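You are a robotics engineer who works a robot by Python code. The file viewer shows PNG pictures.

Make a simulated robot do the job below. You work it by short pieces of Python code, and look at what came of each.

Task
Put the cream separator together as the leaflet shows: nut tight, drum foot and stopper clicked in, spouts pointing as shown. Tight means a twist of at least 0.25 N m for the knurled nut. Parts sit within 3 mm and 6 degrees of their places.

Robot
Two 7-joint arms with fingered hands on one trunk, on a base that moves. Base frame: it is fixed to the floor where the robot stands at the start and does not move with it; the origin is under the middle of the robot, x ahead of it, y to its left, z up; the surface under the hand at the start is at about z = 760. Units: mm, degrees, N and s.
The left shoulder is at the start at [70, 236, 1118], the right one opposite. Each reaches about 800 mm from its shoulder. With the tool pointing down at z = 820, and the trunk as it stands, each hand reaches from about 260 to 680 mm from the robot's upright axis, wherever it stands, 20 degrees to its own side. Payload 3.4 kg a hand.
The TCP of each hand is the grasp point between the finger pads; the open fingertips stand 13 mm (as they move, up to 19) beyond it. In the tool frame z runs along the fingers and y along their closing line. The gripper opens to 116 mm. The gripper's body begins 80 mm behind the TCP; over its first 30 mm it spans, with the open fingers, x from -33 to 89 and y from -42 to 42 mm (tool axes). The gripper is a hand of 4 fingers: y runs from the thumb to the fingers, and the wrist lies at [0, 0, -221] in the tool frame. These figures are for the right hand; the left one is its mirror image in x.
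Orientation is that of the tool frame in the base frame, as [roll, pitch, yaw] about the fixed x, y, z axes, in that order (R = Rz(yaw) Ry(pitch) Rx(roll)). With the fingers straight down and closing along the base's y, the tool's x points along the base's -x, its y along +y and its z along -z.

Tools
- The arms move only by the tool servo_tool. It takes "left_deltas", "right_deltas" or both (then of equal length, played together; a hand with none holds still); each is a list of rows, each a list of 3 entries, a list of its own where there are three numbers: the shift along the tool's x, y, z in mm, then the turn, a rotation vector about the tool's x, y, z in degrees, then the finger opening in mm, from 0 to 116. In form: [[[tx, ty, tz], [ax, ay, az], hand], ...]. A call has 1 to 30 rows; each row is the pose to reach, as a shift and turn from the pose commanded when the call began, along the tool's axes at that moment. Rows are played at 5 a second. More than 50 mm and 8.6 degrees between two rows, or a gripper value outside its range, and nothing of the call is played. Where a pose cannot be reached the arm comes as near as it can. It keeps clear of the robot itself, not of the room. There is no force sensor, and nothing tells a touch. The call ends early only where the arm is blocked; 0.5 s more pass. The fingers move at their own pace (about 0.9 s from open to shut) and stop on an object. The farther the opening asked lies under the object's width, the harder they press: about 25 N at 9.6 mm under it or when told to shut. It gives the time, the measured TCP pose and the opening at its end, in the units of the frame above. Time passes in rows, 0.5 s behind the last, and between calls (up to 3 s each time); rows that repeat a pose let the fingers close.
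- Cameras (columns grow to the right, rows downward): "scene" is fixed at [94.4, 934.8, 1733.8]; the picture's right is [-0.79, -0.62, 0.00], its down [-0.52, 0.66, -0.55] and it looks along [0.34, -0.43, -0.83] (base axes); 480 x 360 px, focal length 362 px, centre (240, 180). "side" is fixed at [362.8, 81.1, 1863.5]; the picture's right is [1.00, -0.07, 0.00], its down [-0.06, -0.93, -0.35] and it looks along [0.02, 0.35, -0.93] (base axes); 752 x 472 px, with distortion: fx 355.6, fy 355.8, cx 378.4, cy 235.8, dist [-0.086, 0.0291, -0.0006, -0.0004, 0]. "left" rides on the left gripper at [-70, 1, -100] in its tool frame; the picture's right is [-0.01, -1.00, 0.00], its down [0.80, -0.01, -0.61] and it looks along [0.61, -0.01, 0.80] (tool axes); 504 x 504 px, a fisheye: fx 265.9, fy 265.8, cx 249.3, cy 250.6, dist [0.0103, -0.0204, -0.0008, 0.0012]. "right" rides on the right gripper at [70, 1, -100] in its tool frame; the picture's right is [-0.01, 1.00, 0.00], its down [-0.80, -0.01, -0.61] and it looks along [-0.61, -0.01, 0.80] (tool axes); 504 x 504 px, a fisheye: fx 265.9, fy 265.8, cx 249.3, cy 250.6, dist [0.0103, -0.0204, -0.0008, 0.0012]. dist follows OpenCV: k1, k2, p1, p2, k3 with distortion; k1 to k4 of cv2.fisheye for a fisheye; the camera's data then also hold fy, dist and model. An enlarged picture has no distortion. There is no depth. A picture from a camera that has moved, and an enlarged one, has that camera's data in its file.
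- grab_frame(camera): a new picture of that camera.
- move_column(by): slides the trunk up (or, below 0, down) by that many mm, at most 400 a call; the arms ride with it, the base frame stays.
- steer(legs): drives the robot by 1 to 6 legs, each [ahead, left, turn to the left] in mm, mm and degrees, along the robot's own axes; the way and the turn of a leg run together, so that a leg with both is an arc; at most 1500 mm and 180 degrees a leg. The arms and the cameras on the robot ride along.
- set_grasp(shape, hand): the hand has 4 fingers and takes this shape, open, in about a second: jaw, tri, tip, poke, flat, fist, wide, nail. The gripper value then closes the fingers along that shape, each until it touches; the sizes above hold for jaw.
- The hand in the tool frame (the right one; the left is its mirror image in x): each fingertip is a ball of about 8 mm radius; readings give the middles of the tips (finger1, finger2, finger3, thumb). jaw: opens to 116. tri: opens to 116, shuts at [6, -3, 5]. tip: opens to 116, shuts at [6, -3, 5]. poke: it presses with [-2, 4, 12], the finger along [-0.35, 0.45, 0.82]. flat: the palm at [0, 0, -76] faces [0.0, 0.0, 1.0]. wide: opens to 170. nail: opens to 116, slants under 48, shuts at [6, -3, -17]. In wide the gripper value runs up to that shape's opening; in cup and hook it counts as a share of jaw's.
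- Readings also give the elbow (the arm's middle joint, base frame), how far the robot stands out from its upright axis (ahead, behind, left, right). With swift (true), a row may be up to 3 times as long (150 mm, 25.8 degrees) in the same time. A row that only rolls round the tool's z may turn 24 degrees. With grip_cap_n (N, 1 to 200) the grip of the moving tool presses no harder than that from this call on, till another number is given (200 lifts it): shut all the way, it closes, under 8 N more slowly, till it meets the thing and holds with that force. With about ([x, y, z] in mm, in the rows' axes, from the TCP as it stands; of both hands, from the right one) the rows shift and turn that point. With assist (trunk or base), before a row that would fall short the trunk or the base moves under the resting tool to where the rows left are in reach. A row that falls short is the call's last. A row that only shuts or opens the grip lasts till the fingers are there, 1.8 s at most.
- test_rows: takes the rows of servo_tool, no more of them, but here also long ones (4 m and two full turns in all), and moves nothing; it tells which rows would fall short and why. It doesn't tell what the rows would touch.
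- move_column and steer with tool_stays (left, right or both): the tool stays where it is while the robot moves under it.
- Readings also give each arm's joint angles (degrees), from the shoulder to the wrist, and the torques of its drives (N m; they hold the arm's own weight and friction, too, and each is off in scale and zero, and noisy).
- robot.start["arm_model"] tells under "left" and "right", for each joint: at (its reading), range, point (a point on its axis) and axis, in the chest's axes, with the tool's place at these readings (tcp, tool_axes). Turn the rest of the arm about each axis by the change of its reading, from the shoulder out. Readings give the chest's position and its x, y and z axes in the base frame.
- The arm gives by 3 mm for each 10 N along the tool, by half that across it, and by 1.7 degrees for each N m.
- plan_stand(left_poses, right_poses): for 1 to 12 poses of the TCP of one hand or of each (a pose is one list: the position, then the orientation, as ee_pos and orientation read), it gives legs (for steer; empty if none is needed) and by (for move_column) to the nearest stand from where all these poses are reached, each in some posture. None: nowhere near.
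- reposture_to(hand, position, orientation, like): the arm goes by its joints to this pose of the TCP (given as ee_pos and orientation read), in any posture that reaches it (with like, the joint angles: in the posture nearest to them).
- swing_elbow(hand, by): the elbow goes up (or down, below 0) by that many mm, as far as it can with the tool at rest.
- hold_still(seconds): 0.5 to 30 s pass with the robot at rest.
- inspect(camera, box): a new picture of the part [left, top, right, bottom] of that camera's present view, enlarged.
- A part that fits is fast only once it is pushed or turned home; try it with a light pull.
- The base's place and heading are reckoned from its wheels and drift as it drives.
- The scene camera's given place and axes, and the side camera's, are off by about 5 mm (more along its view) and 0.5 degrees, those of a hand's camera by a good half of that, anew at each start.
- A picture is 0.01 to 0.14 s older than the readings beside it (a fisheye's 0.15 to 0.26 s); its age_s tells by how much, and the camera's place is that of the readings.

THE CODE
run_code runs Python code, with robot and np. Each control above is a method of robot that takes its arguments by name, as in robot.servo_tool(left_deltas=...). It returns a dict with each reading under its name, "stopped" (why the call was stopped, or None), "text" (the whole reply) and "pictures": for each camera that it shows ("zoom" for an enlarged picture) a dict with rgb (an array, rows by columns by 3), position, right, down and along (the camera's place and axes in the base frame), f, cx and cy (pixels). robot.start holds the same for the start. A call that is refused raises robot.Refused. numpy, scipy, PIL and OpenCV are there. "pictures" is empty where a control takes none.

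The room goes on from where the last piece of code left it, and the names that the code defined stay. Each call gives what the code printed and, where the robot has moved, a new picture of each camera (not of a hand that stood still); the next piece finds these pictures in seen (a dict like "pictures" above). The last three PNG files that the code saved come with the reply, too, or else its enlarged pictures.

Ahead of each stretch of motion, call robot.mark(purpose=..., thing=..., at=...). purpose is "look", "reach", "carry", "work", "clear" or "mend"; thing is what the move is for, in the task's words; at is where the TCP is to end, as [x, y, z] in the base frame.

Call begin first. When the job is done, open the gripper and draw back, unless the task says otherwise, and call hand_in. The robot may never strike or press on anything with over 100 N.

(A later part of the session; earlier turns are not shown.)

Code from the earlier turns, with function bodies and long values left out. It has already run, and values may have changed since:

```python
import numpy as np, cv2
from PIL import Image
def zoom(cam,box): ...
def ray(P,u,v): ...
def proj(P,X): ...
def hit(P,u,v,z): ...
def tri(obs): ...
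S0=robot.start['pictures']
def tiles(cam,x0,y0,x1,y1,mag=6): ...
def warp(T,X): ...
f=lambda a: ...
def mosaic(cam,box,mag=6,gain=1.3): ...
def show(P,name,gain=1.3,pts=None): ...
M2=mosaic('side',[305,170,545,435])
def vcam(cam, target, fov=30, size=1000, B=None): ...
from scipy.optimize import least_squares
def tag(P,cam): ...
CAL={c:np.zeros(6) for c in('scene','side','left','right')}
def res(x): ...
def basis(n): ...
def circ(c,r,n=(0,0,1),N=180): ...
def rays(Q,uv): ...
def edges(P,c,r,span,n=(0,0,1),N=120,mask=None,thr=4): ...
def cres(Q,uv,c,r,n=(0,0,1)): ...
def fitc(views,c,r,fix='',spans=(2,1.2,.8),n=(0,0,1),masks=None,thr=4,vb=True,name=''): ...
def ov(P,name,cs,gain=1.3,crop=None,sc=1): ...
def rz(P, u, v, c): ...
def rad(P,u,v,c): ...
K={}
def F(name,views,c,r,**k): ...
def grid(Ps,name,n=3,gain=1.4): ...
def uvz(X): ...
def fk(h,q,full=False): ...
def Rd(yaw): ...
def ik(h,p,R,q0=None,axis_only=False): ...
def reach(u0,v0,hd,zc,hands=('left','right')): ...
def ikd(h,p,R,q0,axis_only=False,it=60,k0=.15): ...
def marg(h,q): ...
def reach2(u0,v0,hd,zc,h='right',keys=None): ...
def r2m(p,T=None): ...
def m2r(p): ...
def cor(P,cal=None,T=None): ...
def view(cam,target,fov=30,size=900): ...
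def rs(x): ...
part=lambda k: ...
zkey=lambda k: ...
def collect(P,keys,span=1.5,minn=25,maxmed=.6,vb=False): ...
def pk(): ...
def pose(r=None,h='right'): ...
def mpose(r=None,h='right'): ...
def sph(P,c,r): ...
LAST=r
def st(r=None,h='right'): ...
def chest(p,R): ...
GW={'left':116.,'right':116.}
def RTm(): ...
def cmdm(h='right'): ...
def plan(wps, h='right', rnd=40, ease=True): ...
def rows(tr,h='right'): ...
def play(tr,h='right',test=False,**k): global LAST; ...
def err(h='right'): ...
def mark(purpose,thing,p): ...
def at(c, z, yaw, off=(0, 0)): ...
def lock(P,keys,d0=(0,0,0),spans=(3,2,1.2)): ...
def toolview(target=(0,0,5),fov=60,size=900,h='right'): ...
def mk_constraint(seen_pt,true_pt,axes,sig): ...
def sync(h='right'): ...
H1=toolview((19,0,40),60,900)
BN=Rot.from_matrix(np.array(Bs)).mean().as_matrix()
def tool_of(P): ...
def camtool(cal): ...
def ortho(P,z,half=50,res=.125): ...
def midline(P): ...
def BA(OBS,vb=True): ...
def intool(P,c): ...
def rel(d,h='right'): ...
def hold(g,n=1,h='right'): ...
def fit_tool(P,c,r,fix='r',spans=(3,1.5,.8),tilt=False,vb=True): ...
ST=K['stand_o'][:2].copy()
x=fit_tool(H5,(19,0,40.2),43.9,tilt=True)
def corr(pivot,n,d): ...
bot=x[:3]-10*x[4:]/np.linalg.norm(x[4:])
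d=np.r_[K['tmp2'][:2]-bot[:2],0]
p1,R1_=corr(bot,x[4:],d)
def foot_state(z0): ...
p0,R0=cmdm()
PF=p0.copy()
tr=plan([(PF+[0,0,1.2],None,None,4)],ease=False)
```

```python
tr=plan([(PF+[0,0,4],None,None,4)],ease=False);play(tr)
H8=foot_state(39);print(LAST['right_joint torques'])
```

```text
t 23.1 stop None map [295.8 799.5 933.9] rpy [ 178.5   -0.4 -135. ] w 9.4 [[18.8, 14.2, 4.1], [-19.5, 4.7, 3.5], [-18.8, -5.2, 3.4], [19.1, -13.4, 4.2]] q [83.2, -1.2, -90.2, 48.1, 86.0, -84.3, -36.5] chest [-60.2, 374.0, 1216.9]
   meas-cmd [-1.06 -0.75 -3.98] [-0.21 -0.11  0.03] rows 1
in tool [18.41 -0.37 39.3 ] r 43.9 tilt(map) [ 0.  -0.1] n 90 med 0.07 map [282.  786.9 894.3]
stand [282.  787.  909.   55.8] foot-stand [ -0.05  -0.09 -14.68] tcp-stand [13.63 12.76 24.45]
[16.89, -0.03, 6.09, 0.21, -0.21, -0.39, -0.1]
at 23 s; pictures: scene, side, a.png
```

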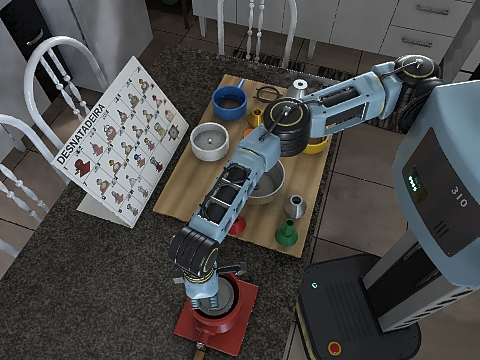

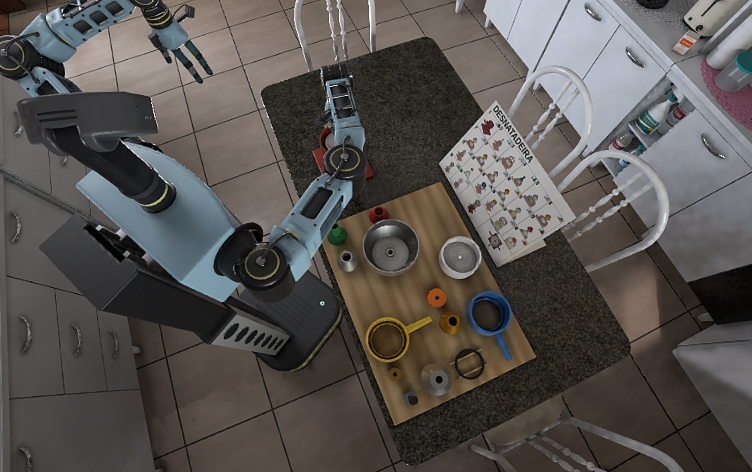

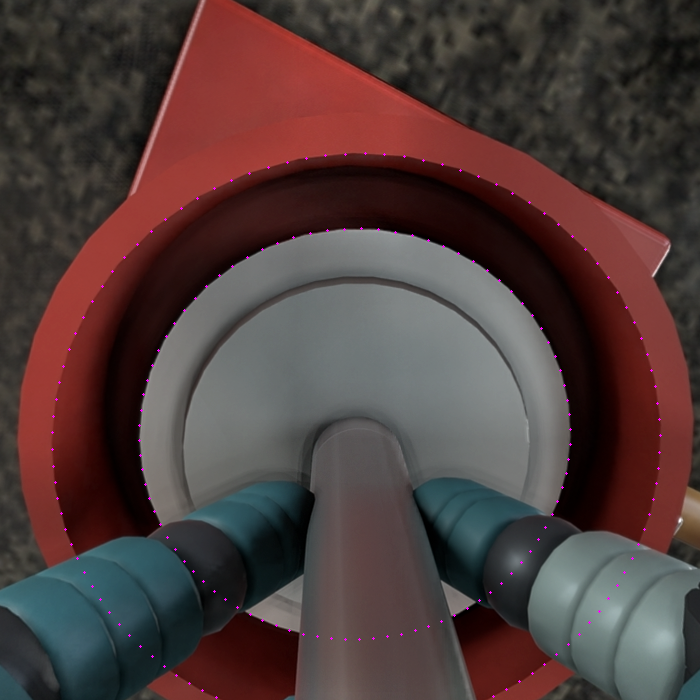

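```python
def check(keys,cam='side',fov=None):
    for k in keys:
        c=K[k];d=np.linalg.norm(S0[cam]['position']-c[:3]);P=view(cam,c,fov or max(5,np.degrees(2*(c[3]+25)/d)),400)
        e=edges(P,c[:3],c[3],1.5,N=72);Q=cor(P)
        if len(e)<10:print(k,cam,'not seen');continue
        s=least_squares(lambda d:cres(Q,e,c[:3]+np.r_[d,0],c[3]),np.zeros(2),loss='cauchy',f_scale=.2);print(k,cam,'shift',s.x.round(2),'good',int((np.abs(s.fun)<.35).sum()),'/72')
    return P
check(['ring_o','hood_o'])
for q in[(875,1178),(1068,1090),(917,1268),(1114,1178)]:print((uvz(hit(cor(M2),*q,776))-uvz(K['ring_o'])).round(1))
p0,R0=cmdm()
mark('clear','drum foot',np.r_[p0[:2],1040])
tg=np.r_[K['ring_o'][:2],825]
tr1=[(p0-[0,0,3],R0,22.),(p0-[0,0,3],R0,36.)]
GW['right']=36.
tr=tr1+plan([(np.r_[p0[:2],1050],225,45,35),(tg+[-60,120,135],225,92),(tg+[0,0,50],225,92),(tg,225,92,30)],rnd=[15,80,30])
play(tr,test=True);print(len(tr))
```

```text
ring_o side shift [-0.01 -0.02] good 55 /72
hood_o side shift [0.05 0.02] good 69 /72
[-52.3  21.4  -4.4]
[51.3 20.6 -4.4]
[-52.4 -21.5  -4.4]
[ 52.  -22.9  -4.4]
27 rows: every row is in reach
right fingertips at the last pose, as now bent (base frame): [[600.0, 84.0, 821.0], [633.0, 105.0, 822.0], [640.0, 98.0, 822.0], [619.0, 65.0, 821.0]]
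27
at 23 s; pictures: scene, side, 405_zoom.png, 407_zoom.png
```

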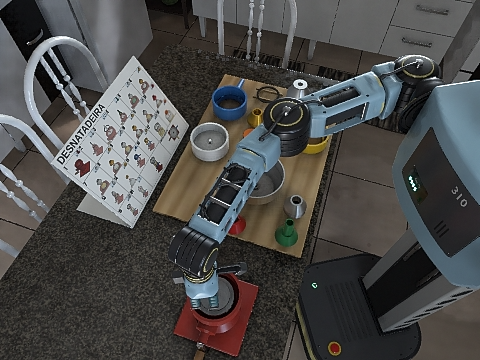

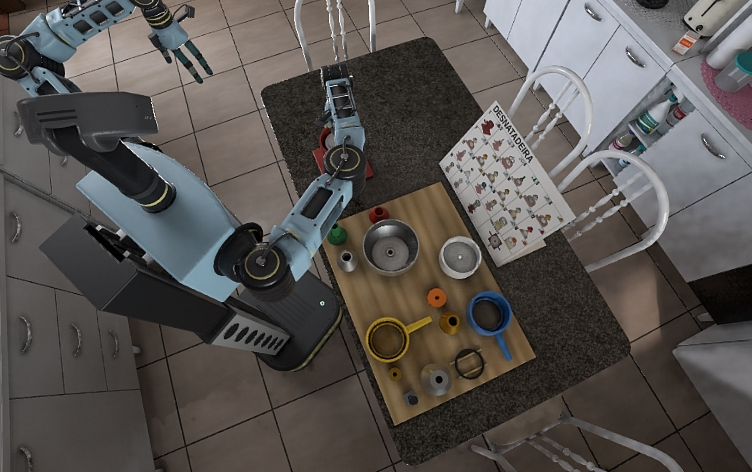

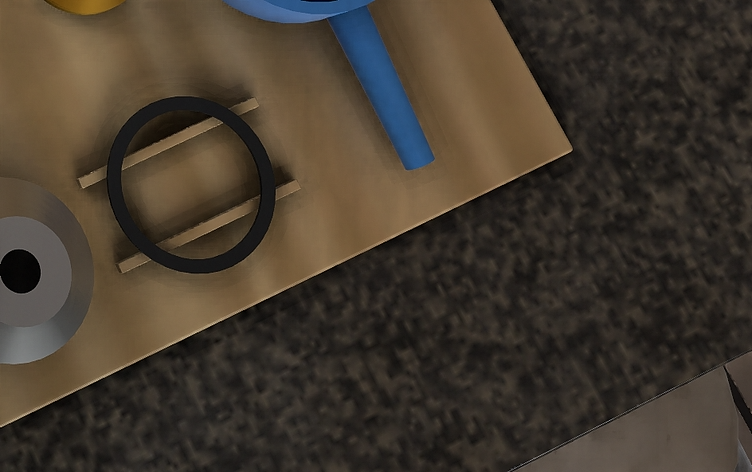

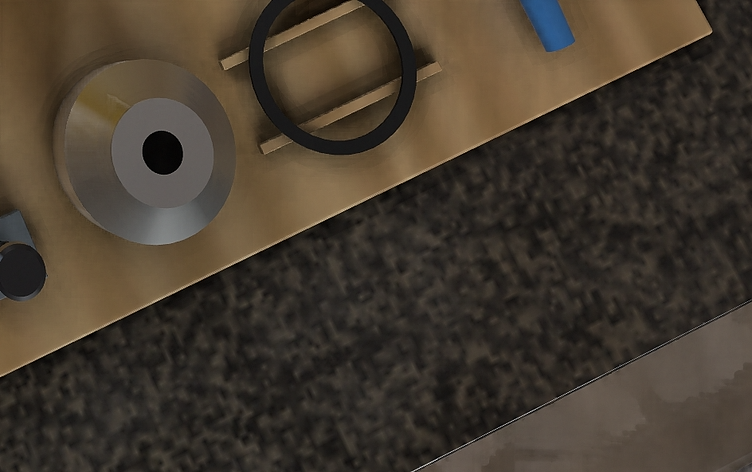

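```python
mark('clear','drum foot',np.r_[p0[:2],1045])
play(tr1+plan([(np.r_[p0[:2],1045],225,50,40)]))
H9=view('right',K['stand_o'],50,900)
s=fitc([H9],K['stand_o'][:3],55.8,fix='r',spans=(4,2,.8));x=fitc([H9],s[:3]-[0,0,14.7],43.9,fix='r');print((x-s).round(2))
mark('reach','rubber ring',np.r_[K['ring_o'][:2],783])
tr=plan([(tg+[-60,120,135],220,92),(tg+[0,0,50],220,92),(tg,220,92,30)],rnd=[80,30])
play(tr)
H10=toolview((0,0,45),75,1000)
x=fitc([H10],K['ring_o'][:3],42.9,fix='r',spans=(4,2,.8));x2=fitc([H10],x[:3],36,fix='r');print(intool(H10,x),intool(H10,x2));ov(H10,'a.png',[x,x2])
```

```text
t 25.5 stop None map [ 295.7  799.3 1043.5] rpy [-1.798e+02 -1.000e-01 -1.349e+02] w 49.7 [[19.3, 33.4, 4.3], [-18.7, 33.5, 4.1], [-18.7, -33.3, 5.3], [19.3, -32.6, 5.2]] q [93.7, -2.2, -85.9, 47.7, 90.0, -95.4, -36.0] chest [-58.6, 372.5, 1219.9]
   meas-cmd [-1.2  -0.95 -1.48] [-0.26 -0.09  0.13] rows 6
 [282.3 785.8 912.8  55.8] [(120, 0.05)]
 [282.3 785.7 898.5  43.9] [(112, 0.04)]
[ -0.06  -0.14 -14.34 -11.9 ]
t 31.4 stop None map [623.   77.1 826. ] rpy [-1.796e+02 -1.000e-01 -1.398e+02] w 93.4 [[18.6, 54.2, 4.2], [-18.9, 53.4, 4.6], [-19.0, -52.8, 4.6], [19.5, -54.0, 5.1]] q [82.3, 99.0, -120.7, 64.5, 109.7, -56.5, -121.8] chest [-58.4, 368.0, 1218.5]
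   meas-cmd [-0.22 -0.88  0.95] [-0.34 -0.14  0.23] rows 22
 [620.8  76.2 782.   42.9] [(119, 0.09)]
 [621.2  76.5 778.   36. ] [(119, 0.13)]
[-0.85989191  0.0473445  43.51598797] [-1.39552431  0.05389516 47.44606896]
at 31 s; pictures: scene, right, side, a.png
```

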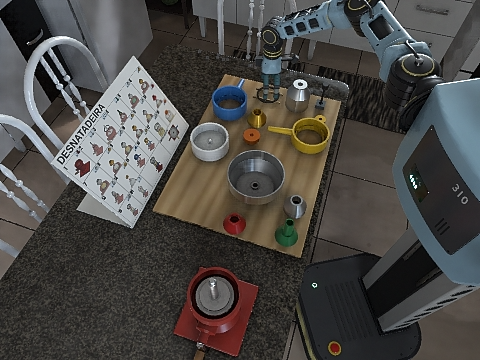

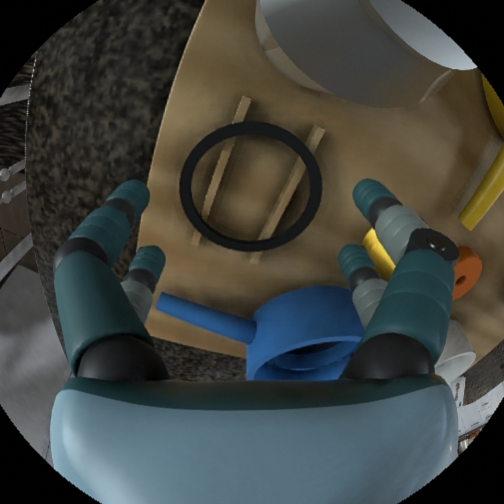

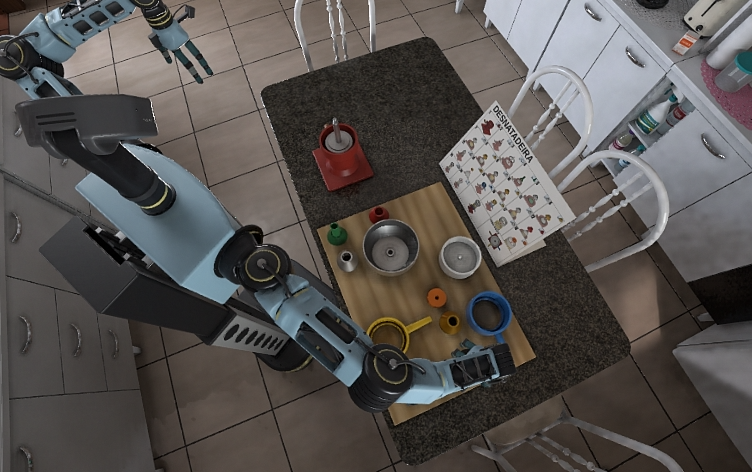

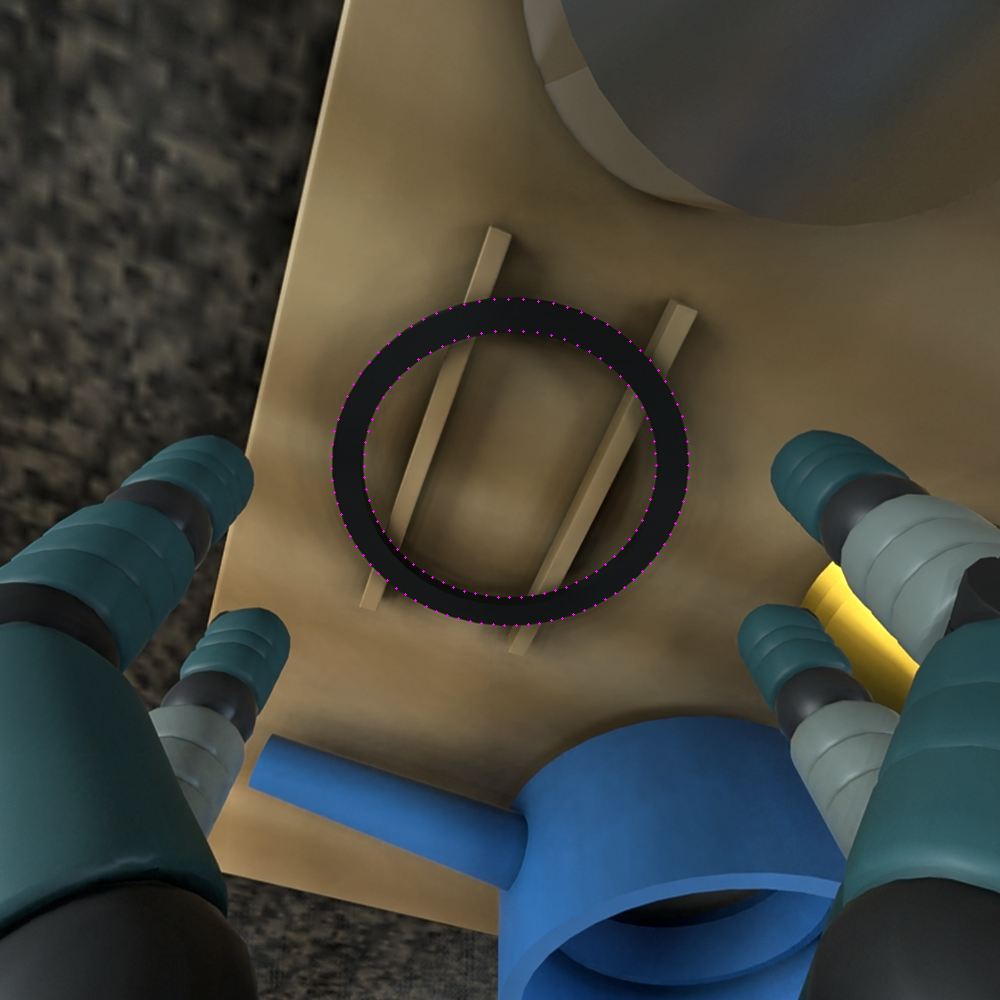

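```python
H11=toolview((0,0,45),75,1000);print(H11['position'],H10['position'])
def ringfit(P,c,ro=42.95,ri=36.,h=4.,free='xyzh',vb=True):
    Q=cor(P);y=np.r_[c[:3],h,ro,ri,0,0].astype(float);idx=[i for i,k in enumerate('xyzhoiab') if k in free]
    eo=edges(P,y[:3],ro,3.5);ei=edges(P,y[:3],ri,3.5)
    def rs(v):
        z=y.copy();z[idx]=v;n=np.array([z[6],z[7],1.]);t=z[:3]+n*z[3]/2;b=z[:3]-n*z[3]/2
        return np.r_[np.minimum(cres(Q,eo,t,z[4],n),cres(Q,eo,b,z[4],n)),np.maximum(cres(Q,ei,t,z[5],n),cres(Q,ei,b,z[5],n))]
    s=least_squares(rs,y[idx],loss='cauchy',f_scale=.15);y[idx]=s.x
    if vb:print('ring',y.round(3),'med %.3f'%np.median(np.abs(s.fun)),'in tool',intool(P,y).round(2) if P['cam']=='right' else '')
    return y
for P in(H10,H11):y=ringfit(P,(x+x2)/2)
y=ringfit(H11,(x+x2)/2,free='xyzhi')
H12=view('right',[660,170,800],80,1000)
for k,r_ in[('blue_o',61.8),('blue_i',55.8),('brass_o',18.05)]:
    z_=fitc([H12],K[k][:3]+[-2,-1.5,0],r_,fix='r',spans=(3,1.5,.8),vb=False);print(k,(z_-K[k]).round(2))
print(tool_of(H11)[0],mpose()[0])
```

```text
[566.5  43.2 924.9] [566.5  43.2 924.9]
ring [621.006  76.353 779.975   3.263  42.95   36.      0.      0.   ] med 0.074 in tool [-1.12  0.05 45.49]
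ring [621.004  76.351 779.977   3.263  42.95   36.      0.      0.   ] med 0.073 in tool [-1.11  0.05 45.49]
ring [621.128  76.456 779.583   3.733  42.95   36.231   0.      0.   ] med 0.047 in tool [-1.28  0.05 45.89]
blue_o [-2.82 -2.03  1.65  0.01]
blue_i [-2.86 -1.84  1.76  0.11]
brass_o [ 8.23  1.17 -5.85  0.01]
[620.12174429  75.87704141 825.47152238] [623.03518812  77.05953854 825.95315726]
at 31 s; pictures: 450_zoom.png, 451_zoom.png, 452_zoom.png
```

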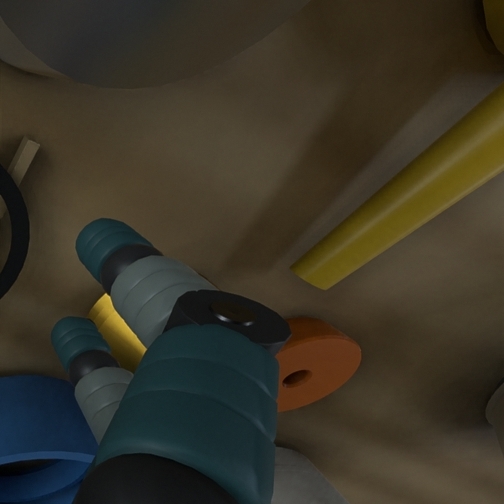

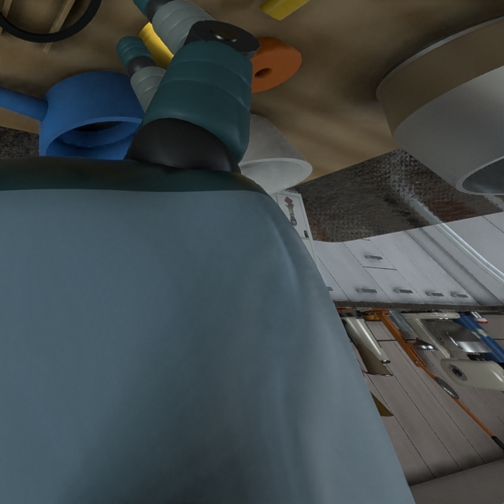

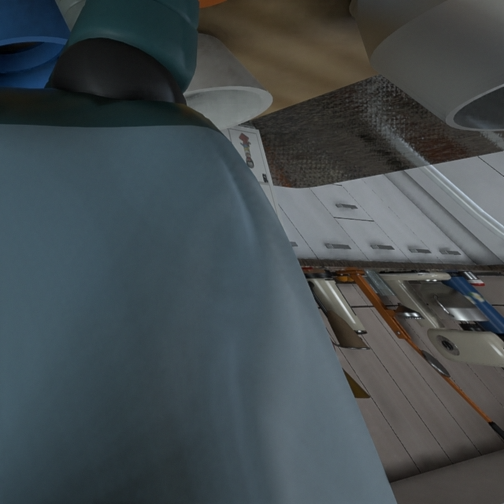

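```python
def ortho2(P,z,cx,cy,half=20,res=.08):
    p,R=tool_of(P);g=np.arange(-half,half+.001,res);X=p+np.stack([*np.meshgrid(cx-g,cy+g,indexing='ij'),np.full((len(g),len(g)),float(z))],-1)@R.T
    Q=cor(P);Q['rgb']=P['rgb'];return warp([Q],X)
ims=[]
for P,yt in[(H1,26.0),(H10,54.0)]:
    for cx in(19,-19):
        for s in(-1,1):
            im=np.clip(ortho2(P,5,cx,s*yt,18)*1.7,0,255).astype(np.uint8).copy();c=im.shape[0]//2
            for k in range(0,im.shape[0],50):im[k,::4]=200;im[::4,k]=200
            cv2.drawMarker(im,(c,c),(255,0,255),cv2.MARKER_CROSS,16,1);ims.append(im)
print(ims[0].shape);grid(ims,'a.png',4)
```

```text
(451, 451, 3)
at 31 s; pictures: a.png
```

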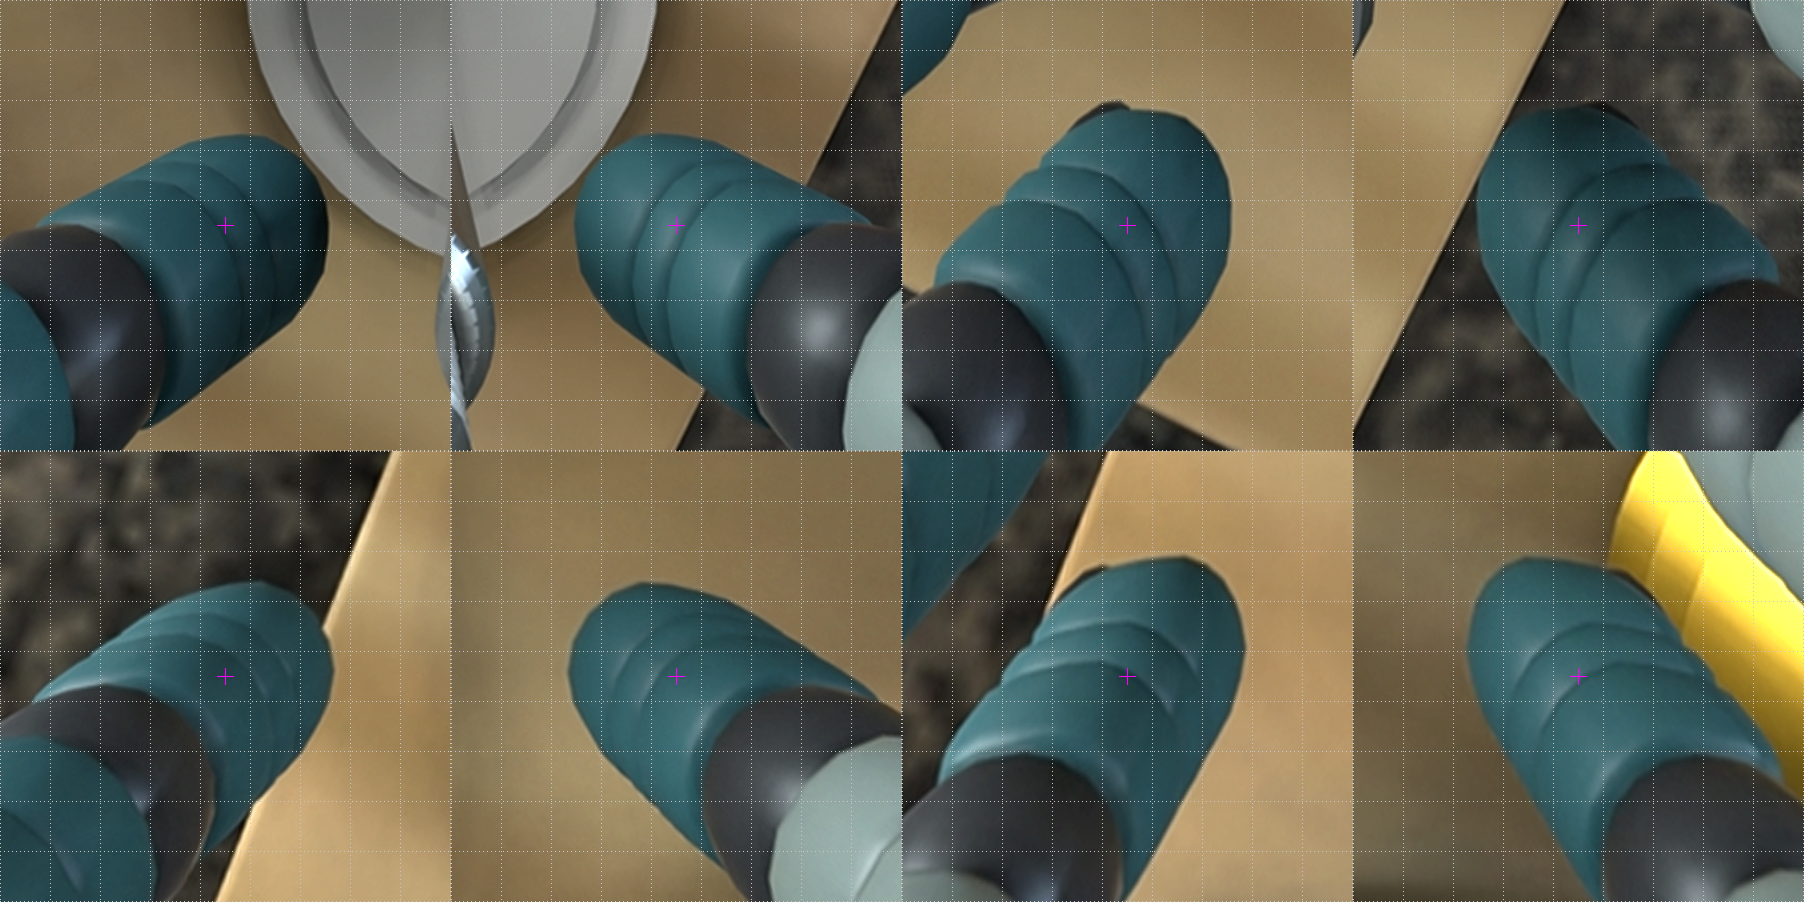

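```python
CAL0=CAL['right'].copy()
CAL['right'][:3]+=BN.T@np.array([1.0,0,0]);print(CAL['right'])
y=ringfit(H11,y,ri=36.2,h=3.8,free='xyz');d=intool(H11,y)
g=rel([d[0],d[1],41.3]);mark('reach','rubber ring',g)
tr=plan([(g,None,90,14)]);tr+=[(tr[-1][0],tr[-1][1],90.),(tr[-1][0],tr[-1][1],66.)]
play(tr,grip_cap_n=10)
H13=toolview((0,0,5),75,1000);p,R=tool_of(H13)
y=ringfit(H13,p+R@[0,0,4.5],ri=36.2,h=3.8,free='xyzab');ov(H13,'a.png',[np.r_[y[:3]+[0,0,1.9],42.95],np.r_[y[:3]+[0,0,1.9],36.2]])
```

```text
[-2.35946982e+00  1.75780783e+00  2.23087233e+00  3.07320393e-02
  3.95311853e-01 -1.10004701e-03]
ring [620.363  75.815 779.624   3.8    42.95   36.2     0.      0.   ] med 0.051 in tool [-0.28  0.06 45.85]
t 33.5 stop None map [623.6  76.9 786.2] rpy [-1.797e+02 -1.000e-01 -1.398e+02] w 71.9 [[19.1, 44.0, 5.1], [-19.0, 43.5, 4.4], [-19.0, -42.4, 4.8], [19.0, -45.9, 3.7]] q [77.8, 90.6, -130.2, 57.2, 125.0, -48.2, -128.2] chest [-58.3, 368.0, 1218.5]
   meas-cmd [ 0.22 -1.25  2.45] [-0.27 -0.07  0.23] rows 6
ring [ 6.22601e+02  7.65270e+01  7.80663e+02  3.80000e+00  4.29500e+01
  3.62000e+01  2.00000e-03 -4.00000e-03] med 0.066 in tool [0.65 0.64 4.47]
at 34 s; pictures: scene, right, side, a.png
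```

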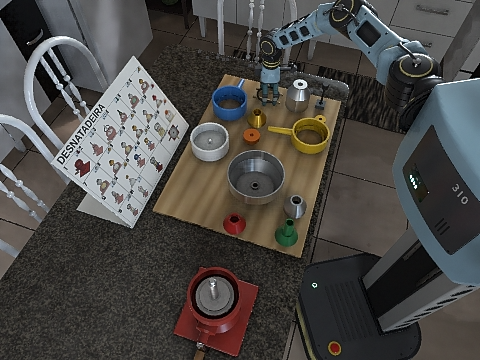

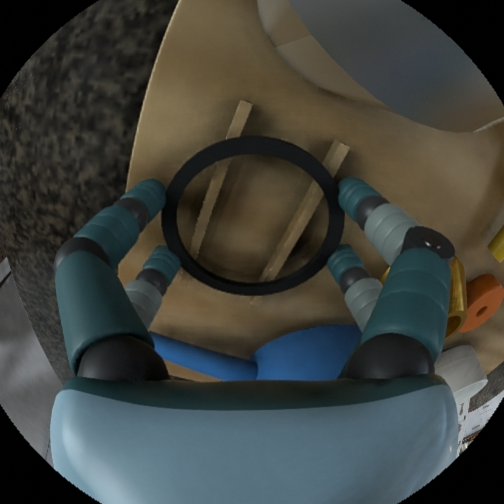

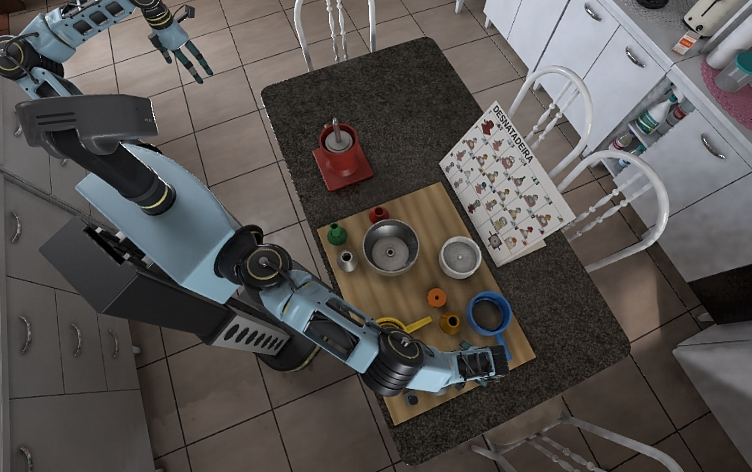

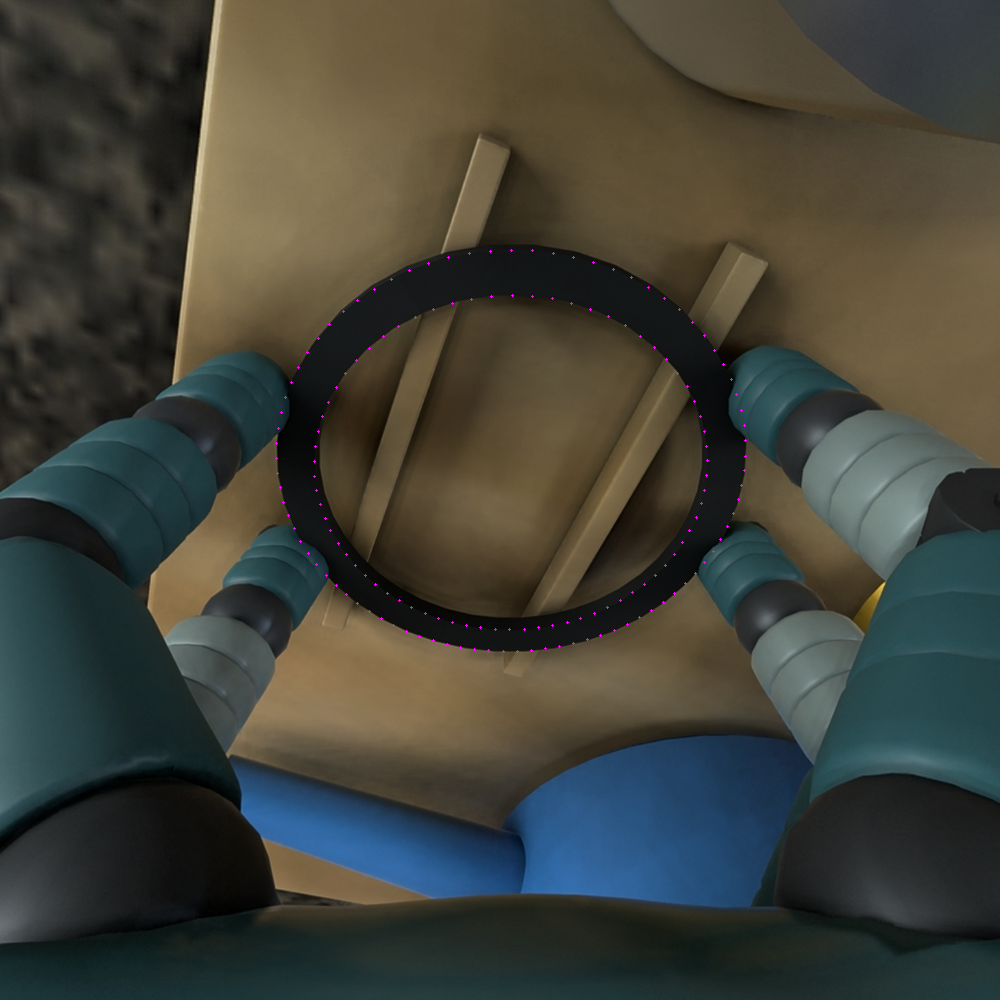

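```python
p0=cmdm()[0];mark('carry','rubber ring',np.r_[ST,935])
play(plan([(p0+[0,0,50],None,None,20)]))
H14=toolview((0,0,5),75,1000);p,R=tool_of(H14)
y=ringfit(H14,p+R@[0,0,4.5],ri=36.2,h=3.8,free='xyzab');ov(H14,'a.png',[np.r_[y[:3]+[0,0,1.9],42.95]],crop=(150,150,850,750))
```

```text
t 34.7 stop None map [622.7  78.1 835.8] rpy [-1.796e+02 -1.000e-01 -1.398e+02] w 72.8 [[19.1, 44.0, 5.1], [-19.0, 43.5, 4.4], [-19.0, -42.4, 4.8], [19.3, -44.3, 4.8]] q [81.7, 100.1, -117.9, 65.7, 107.8, -58.1, -120.9] chest [-58.4, 367.9, 1218.5]
   meas-cmd [-0.69 -0.09  2.05] [-0.34 -0.14  0.23] rows 3
ring [622.232  76.517 829.549   3.8    42.95   36.2     0.      0.   ] med 0.065 in tool [0.83 0.64 4.67]
at 35 s; pictures: scene, right, side, a.png
```

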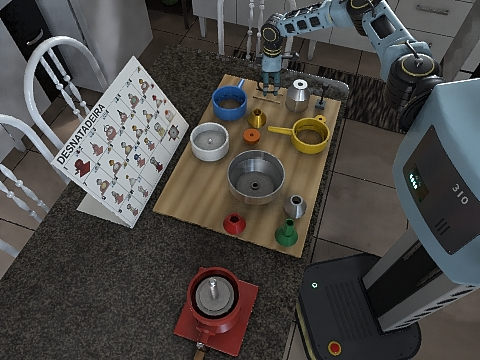

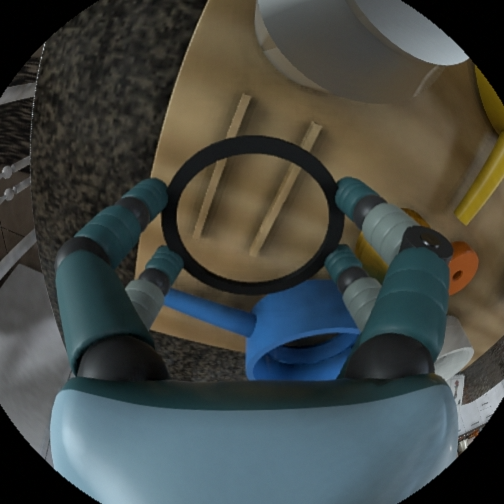

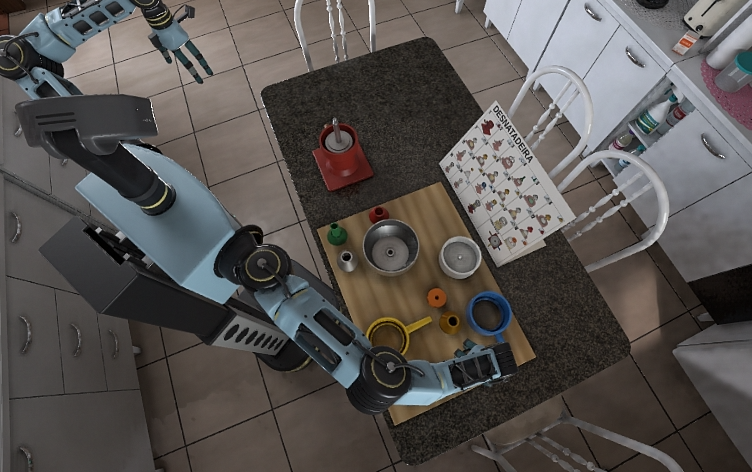

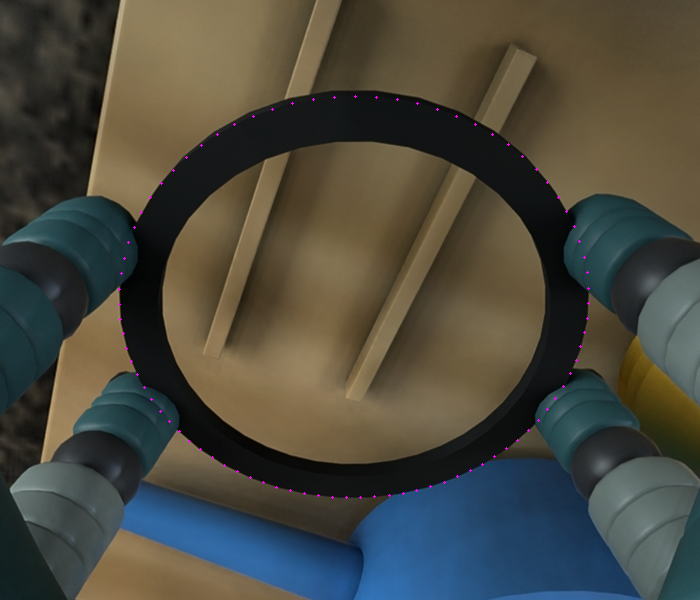

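```python
ST=np.array([282.6,786.3]);p0=cmdm()[0]
tg=at(ST,950,220,(.8,.6))
tr=plan([(p0+[-15,30,75],220,None),(tg+[70,-150,105],220,None),(tg+[0,0,105],220,None),(tg,220,None,30)],rnd=[50,60,25]);print(len(tr))
play(tr)
def stand_in(P,z=None):
    s=fitc([P],K['stand_o'][:3],55.8,fix='r',spans=(5,2.5,.8),vb=False);e=edges(P,s[:3],s[3],.8);m=np.abs(cres(cor(P),e,s[:3],s[3]))
    print('stand',s.round(1),'in tool',intool(P,s).round(2),'inliers',int((m<.2).sum()));return s
H15=toolview((0,0,30),80,1100);p,R=tool_of(H15)
y=ringfit(H15,p+R@[.8,.6,4.6],ri=36.2,h=3.8,free='xyz');s=stand_in(H15);b=fitc([H15],s[:3]-[0,0,10.7],34.4,fix='r',name='boss');print('ring-boss',(y[:3]-b[:3]).round(2),'ring-stand',(y[:3]-s[:3]).round(2))
ov(H15,'a.png',[np.r_[y[:3]+[0,0,1.9],42.95],s,b],crop=(150,150,950,900))
```

```text
24
t 41.1 stop None map [282.8 785.  950.4] rpy [-1.796e+02 -1.000e-01 -1.399e+02] w 71.7 [[19.0, 43.8, 5.1], [-19.6, 44.9, 5.3], [-19.0, -42.4, 4.8], [19.3, -44.3, 4.8]] q [83.1, 1.4, -87.7, 56.3, 83.0, -88.1, -26.1] chest [-59.9, 371.9, 1218.4]
   meas-cmd [-0.81 -1.38  0.42] [-0.34 -0.14  0.13] rows 24
ring [282.205 785.657 942.65    3.8    42.95   36.2     0.      0.   ] med 0.086 in tool [0.39 0.58 4.71]
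stand [281.9 785.7 907.3  55.8] in tool [ 0.52  1.06 40.07] inliers 76
boss [281.9 785.7 896.3  34.4] [(73, 0.05)]
ring-boss [3.100e-01 1.000e-02 4.631e+01] ring-stand [ 3.100e-01 -3.000e-02  3.536e+01]
at 41 s; pictures: scene, right, side, a.png
```

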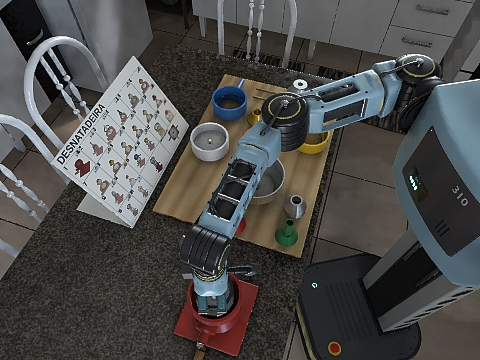

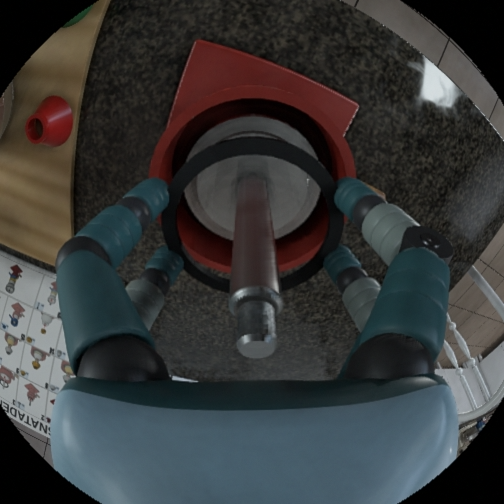

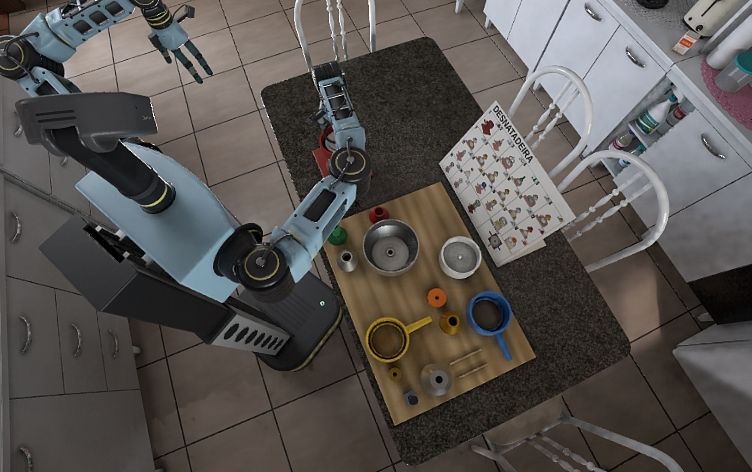

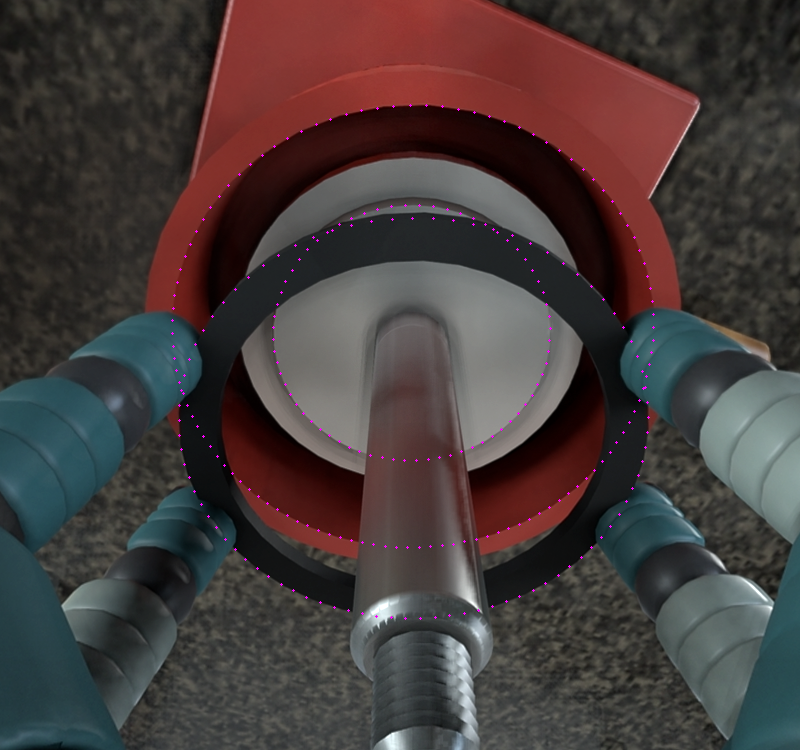

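```python
p0=cmdm()[0];g=p0+[-.3,0,-15.5];mark('carry','rubber ring',g)
play(plan([(g,None,None,6)],ease=False))
H16=toolview((0,0,20),80,1100);p,R=tool_of(H16)
y=ringfit(H16,p+R@[.4,.6,4.7],ri=36.2,h=3.8,free='xyz');s=stand_in(H16);e=y[:3]-s[:3];print('ring-stand',e.round(2))
if np.hypot(*e[:2])<.8:
    mark('clear','rubber ring',g)
    play(hold(88.,2),grip_cap_n=10)
    H17=toolview((0,0,30),80,1100);s=stand_in(H17);y=ringfit(H17,s[:3]-[0,0,12.7],ri=36.2,h=3.8,free='xyzab');print('ring-stand',(y[:3]-s[:3]).round(2))
    ov(H17,'a.png',[np.r_[y[:3]+[0,0,1.9],42.95],s],crop=(150,150,950,900))
```

```text
t 42.4 stop None map [280.6 785.2 936.1] rpy [-1.796e+02 -1.000e-01 -1.399e+02] w 71.5 [[19.0, 43.8, 5.1], [-19.6, 44.9, 5.3], [-19.0, -42.4, 4.8], [19.3, -44.3, 4.8]] q [81.6, 1.2, -88.2, 55.9, 82.0, -86.7, -26.2] chest [-59.9, 371.9, 1218.4]
   meas-cmd [-2.7  -1.17  1.62] [-0.34 -0.14  0.13] rows 3
ring [281.947 784.795 928.581   3.8    42.95   36.2     0.      0.   ] med 0.071 in tool [0.39 0.52 4.62]
stand [282.4 785.5 908.5  55.8] in tool [-0.49  0.88 24.66] inliers 61
ring-stand [-0.47 -0.7  20.04]
at 42 s; pictures: scene, right, side, 497_zoom.png, 498_zoom.png, 499_zoom.png
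```

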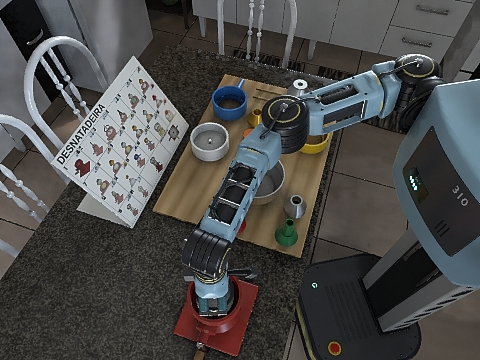

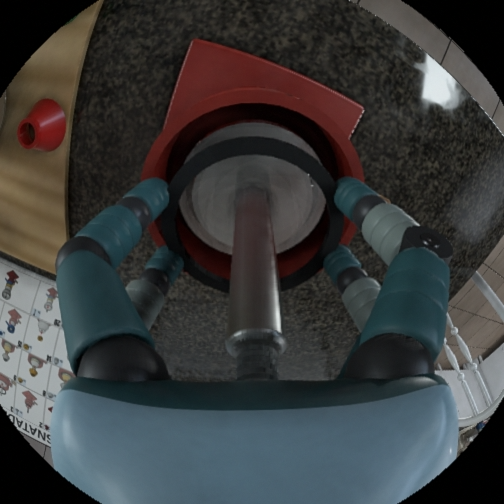

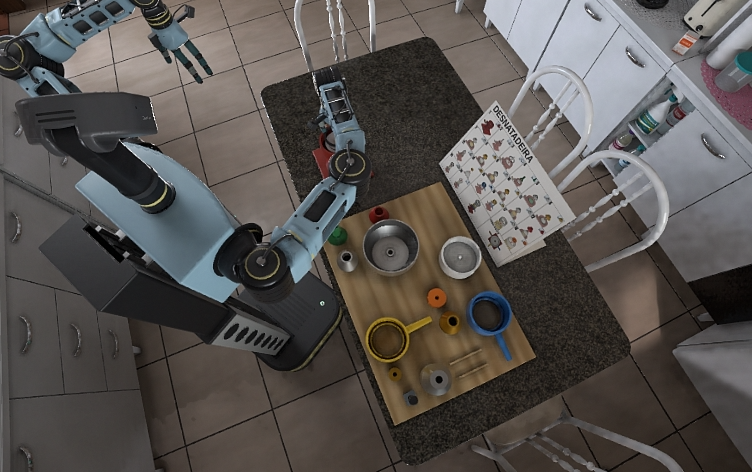

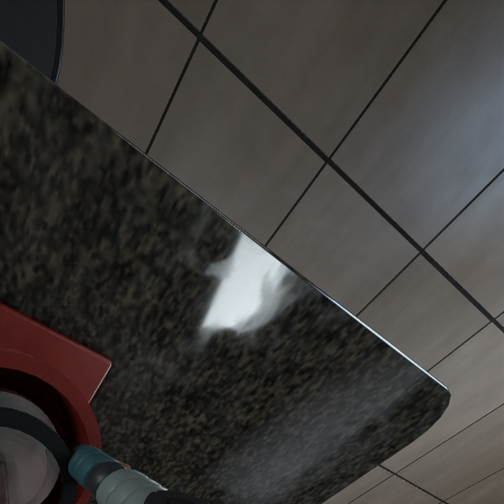

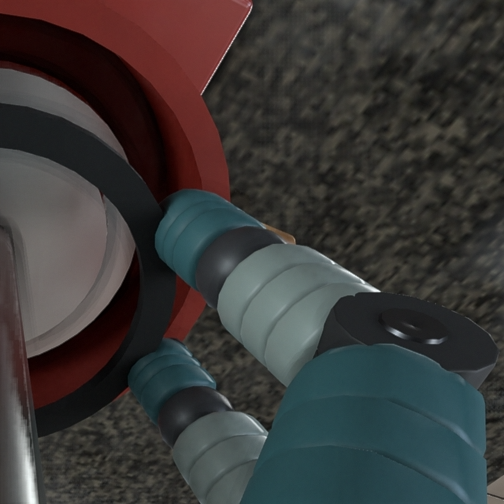

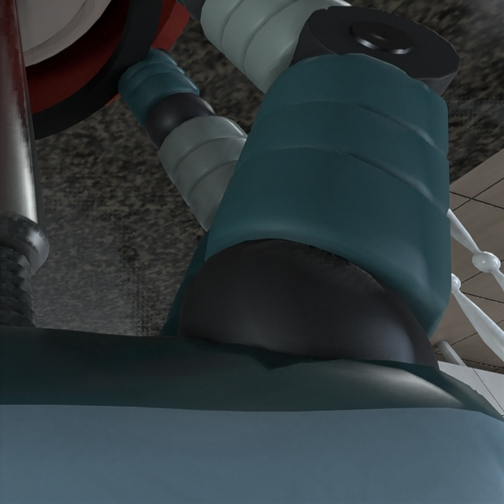

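```python
p0,R0=cmdm();g=p0+[.5,.7,0];mark('carry','rubber ring',g)
play([(g,R0,66.),(g,R0,66.),(g,R0,88.)])
H17=toolview((0,0,30),80,1100);s=stand_in(H17);y=ringfit(H17,s[:3]-[0,0,12.7],ri=36.2,h=3.8,free='xyzab');print('ring-stand',(y[:3]-s[:3]).round(2))
ov(H17,'a.png',[np.r_[y[:3]+[0,0,1.9],42.95],s],crop=(150,150,950,900),gain=1.7)
```

```text
t 43.8 stop None map [282.5 786.2 933.7] rpy [-1.796e+02 -1.000e-01 -1.399e+02] w 89.6 [[18.5, 51.6, 5.0], [-19.0, 52.3, 5.2], [-19.9, -52.2, 5.5], [19.0, -51.3, 4.6]] q [81.5, 1.0, -88.2, 55.4, 82.0, -86.6, -26.5] chest [-59.9, 371.9, 1218.4]
   meas-cmd [-1.29 -0.89 -0.78] [-0.34 -0.14  0.13] rows 3
stand [281.3 785.7 909.6  55.8] in tool [ 0.6   1.19 23.69] inliers 95
ring [ 2.80353e+02  7.84782e+02  8.97229e+02  3.80000e+00  4.29500e+01
  3.62000e+01 -1.80000e-02  1.50000e-02] med 0.615 in tool [ 1.88  1.19 36.1 ]
ring-stand [ -0.97  -0.9  -12.41]
at 44 s; pictures: scene, right, side, a.png
```

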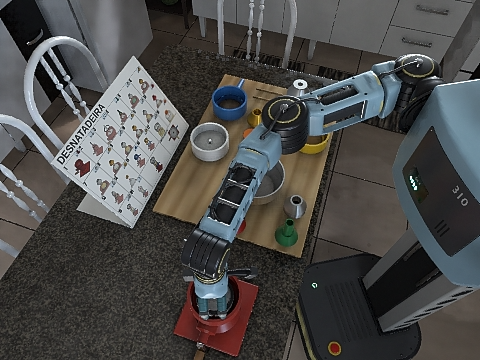

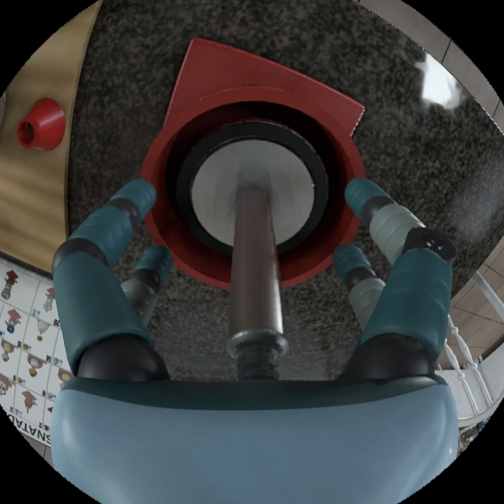

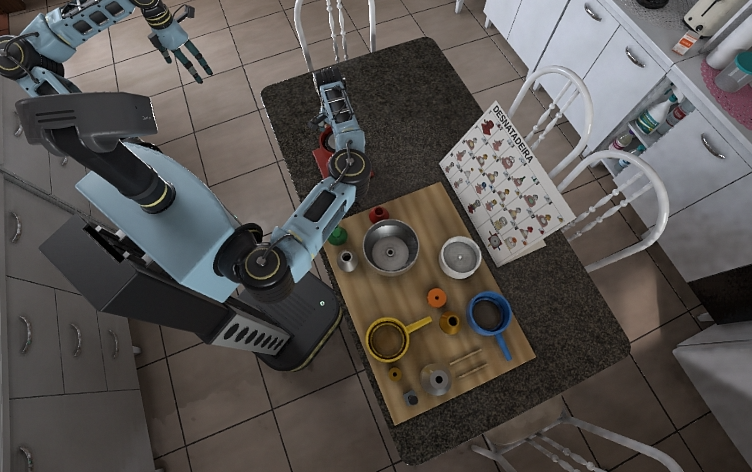

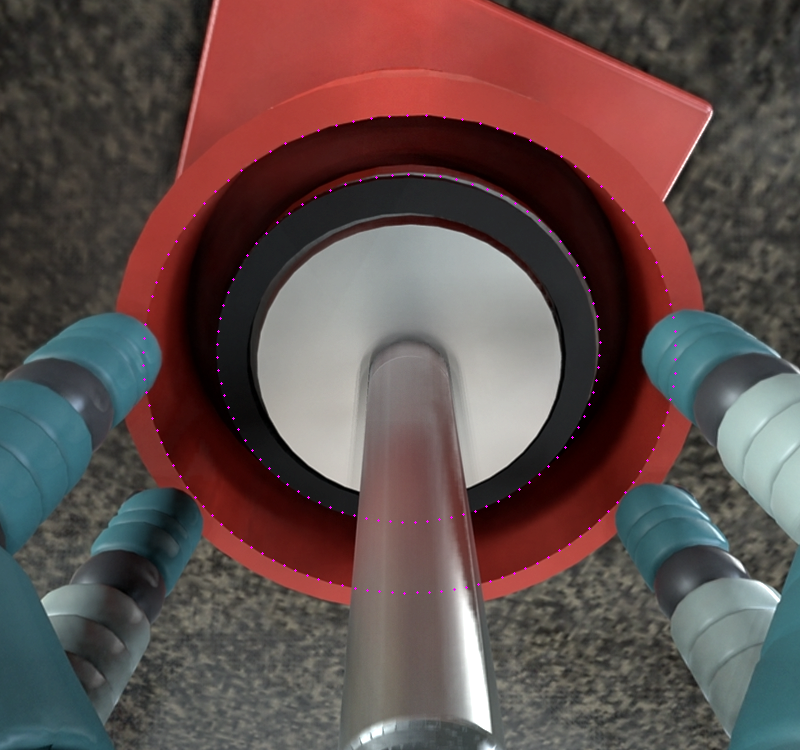

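```python
def blank(): Image.fromarray(np.zeros((8,8,3),np.uint8)).save('z.png')
check(['green_b'],'scene')
p0=cmdm()[0];mark('clear','rubber ring',np.r_[p0[:2],1040])
tg=at(K['green_o'],885,220,(19,0))
play(plan([(np.r_[p0[:2],1040],None,75,40)]))
mark('reach','green distributor',at(K['green_o'],845,220,(19,0)))
tr=plan([(tg+[5,70,130],220,50),(tg+[0,0,40],220,44),(tg,220,44,30)],rnd=[60,25]);play(tr)
H=toolview((19,0,60),60,900)
x=fitc([H],K['green_o'][:3],12.1,fix='r',spans=(4,2,.8),name='top');b=fitc([H],K['green_b'][:3],33.8,fix='r',spans=(4,2,.8),name='base');print(intool(H,x),intool(H,b))
Sx=view('scene',[*ST,900],10,700);s=fitc([Sx],K['stand_o'][:3],55.8,fix='zr',name='stand')
grid([ov(H,None,[x,b],crop=(100,100,800,800)),ov(Sx,None,[np.r_[s[:2],897.4,43],np.r_[s[:2],897.4,34.4]],gain=2)],'a.png',2)
```

```text
green_b scene shift [0.01 0.01] good 58 /72
t 45.3 stop None map [ 283.8  786.9 1040.4] rpy [-1.797e+02 -1.000e-01 -1.399e+02] w 75.2 [[18.9, 45.9, 4.5], [-19.3, 45.0, 4.8], [-18.6, -45.1, 5.3], [18.2, -45.7, 4.8]] q [92.2, 1.1, -83.8, 56.0, 88.2, -96.5, -26.1] chest [-61.3, 373.4, 1215.3]
   meas-cmd [-0.02 -0.11  0.42] [-0.27 -0.07  0.13] rows 4
t 48.4 stop None map [270.  516.9 885.3] rpy [-1.797e+02 -1.000e-01 -1.399e+02] w 44.3 [[18.6, 30.4, 4.2], [-19.5, 29.8, 4.0], [-19.0, -30.5, 3.7], [19.2, -31.1, 4.3]] q [71.8, 52.9, -95.2, 130.4, 68.7, -82.6, -1.6] chest [-59.8, 369.9, 1217.2]
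   meas-cmd [-0.53 -1.31  0.25] [-0.27 -0.07  0.13] rows 10
top [260.  513.3 836.8  12.1] [(86, 0.18)]
base [254.  508.1 769.3  33.8] [(97, 0.04)]
[10.53925201  2.69821992 46.53061561] [ 18.31118267   2.99399155 114.01769414]
stand [283.  785.5 908.2  55.8] [(120, 0.05)]
at 48 s; pictures: scene, right, side, a.png
```

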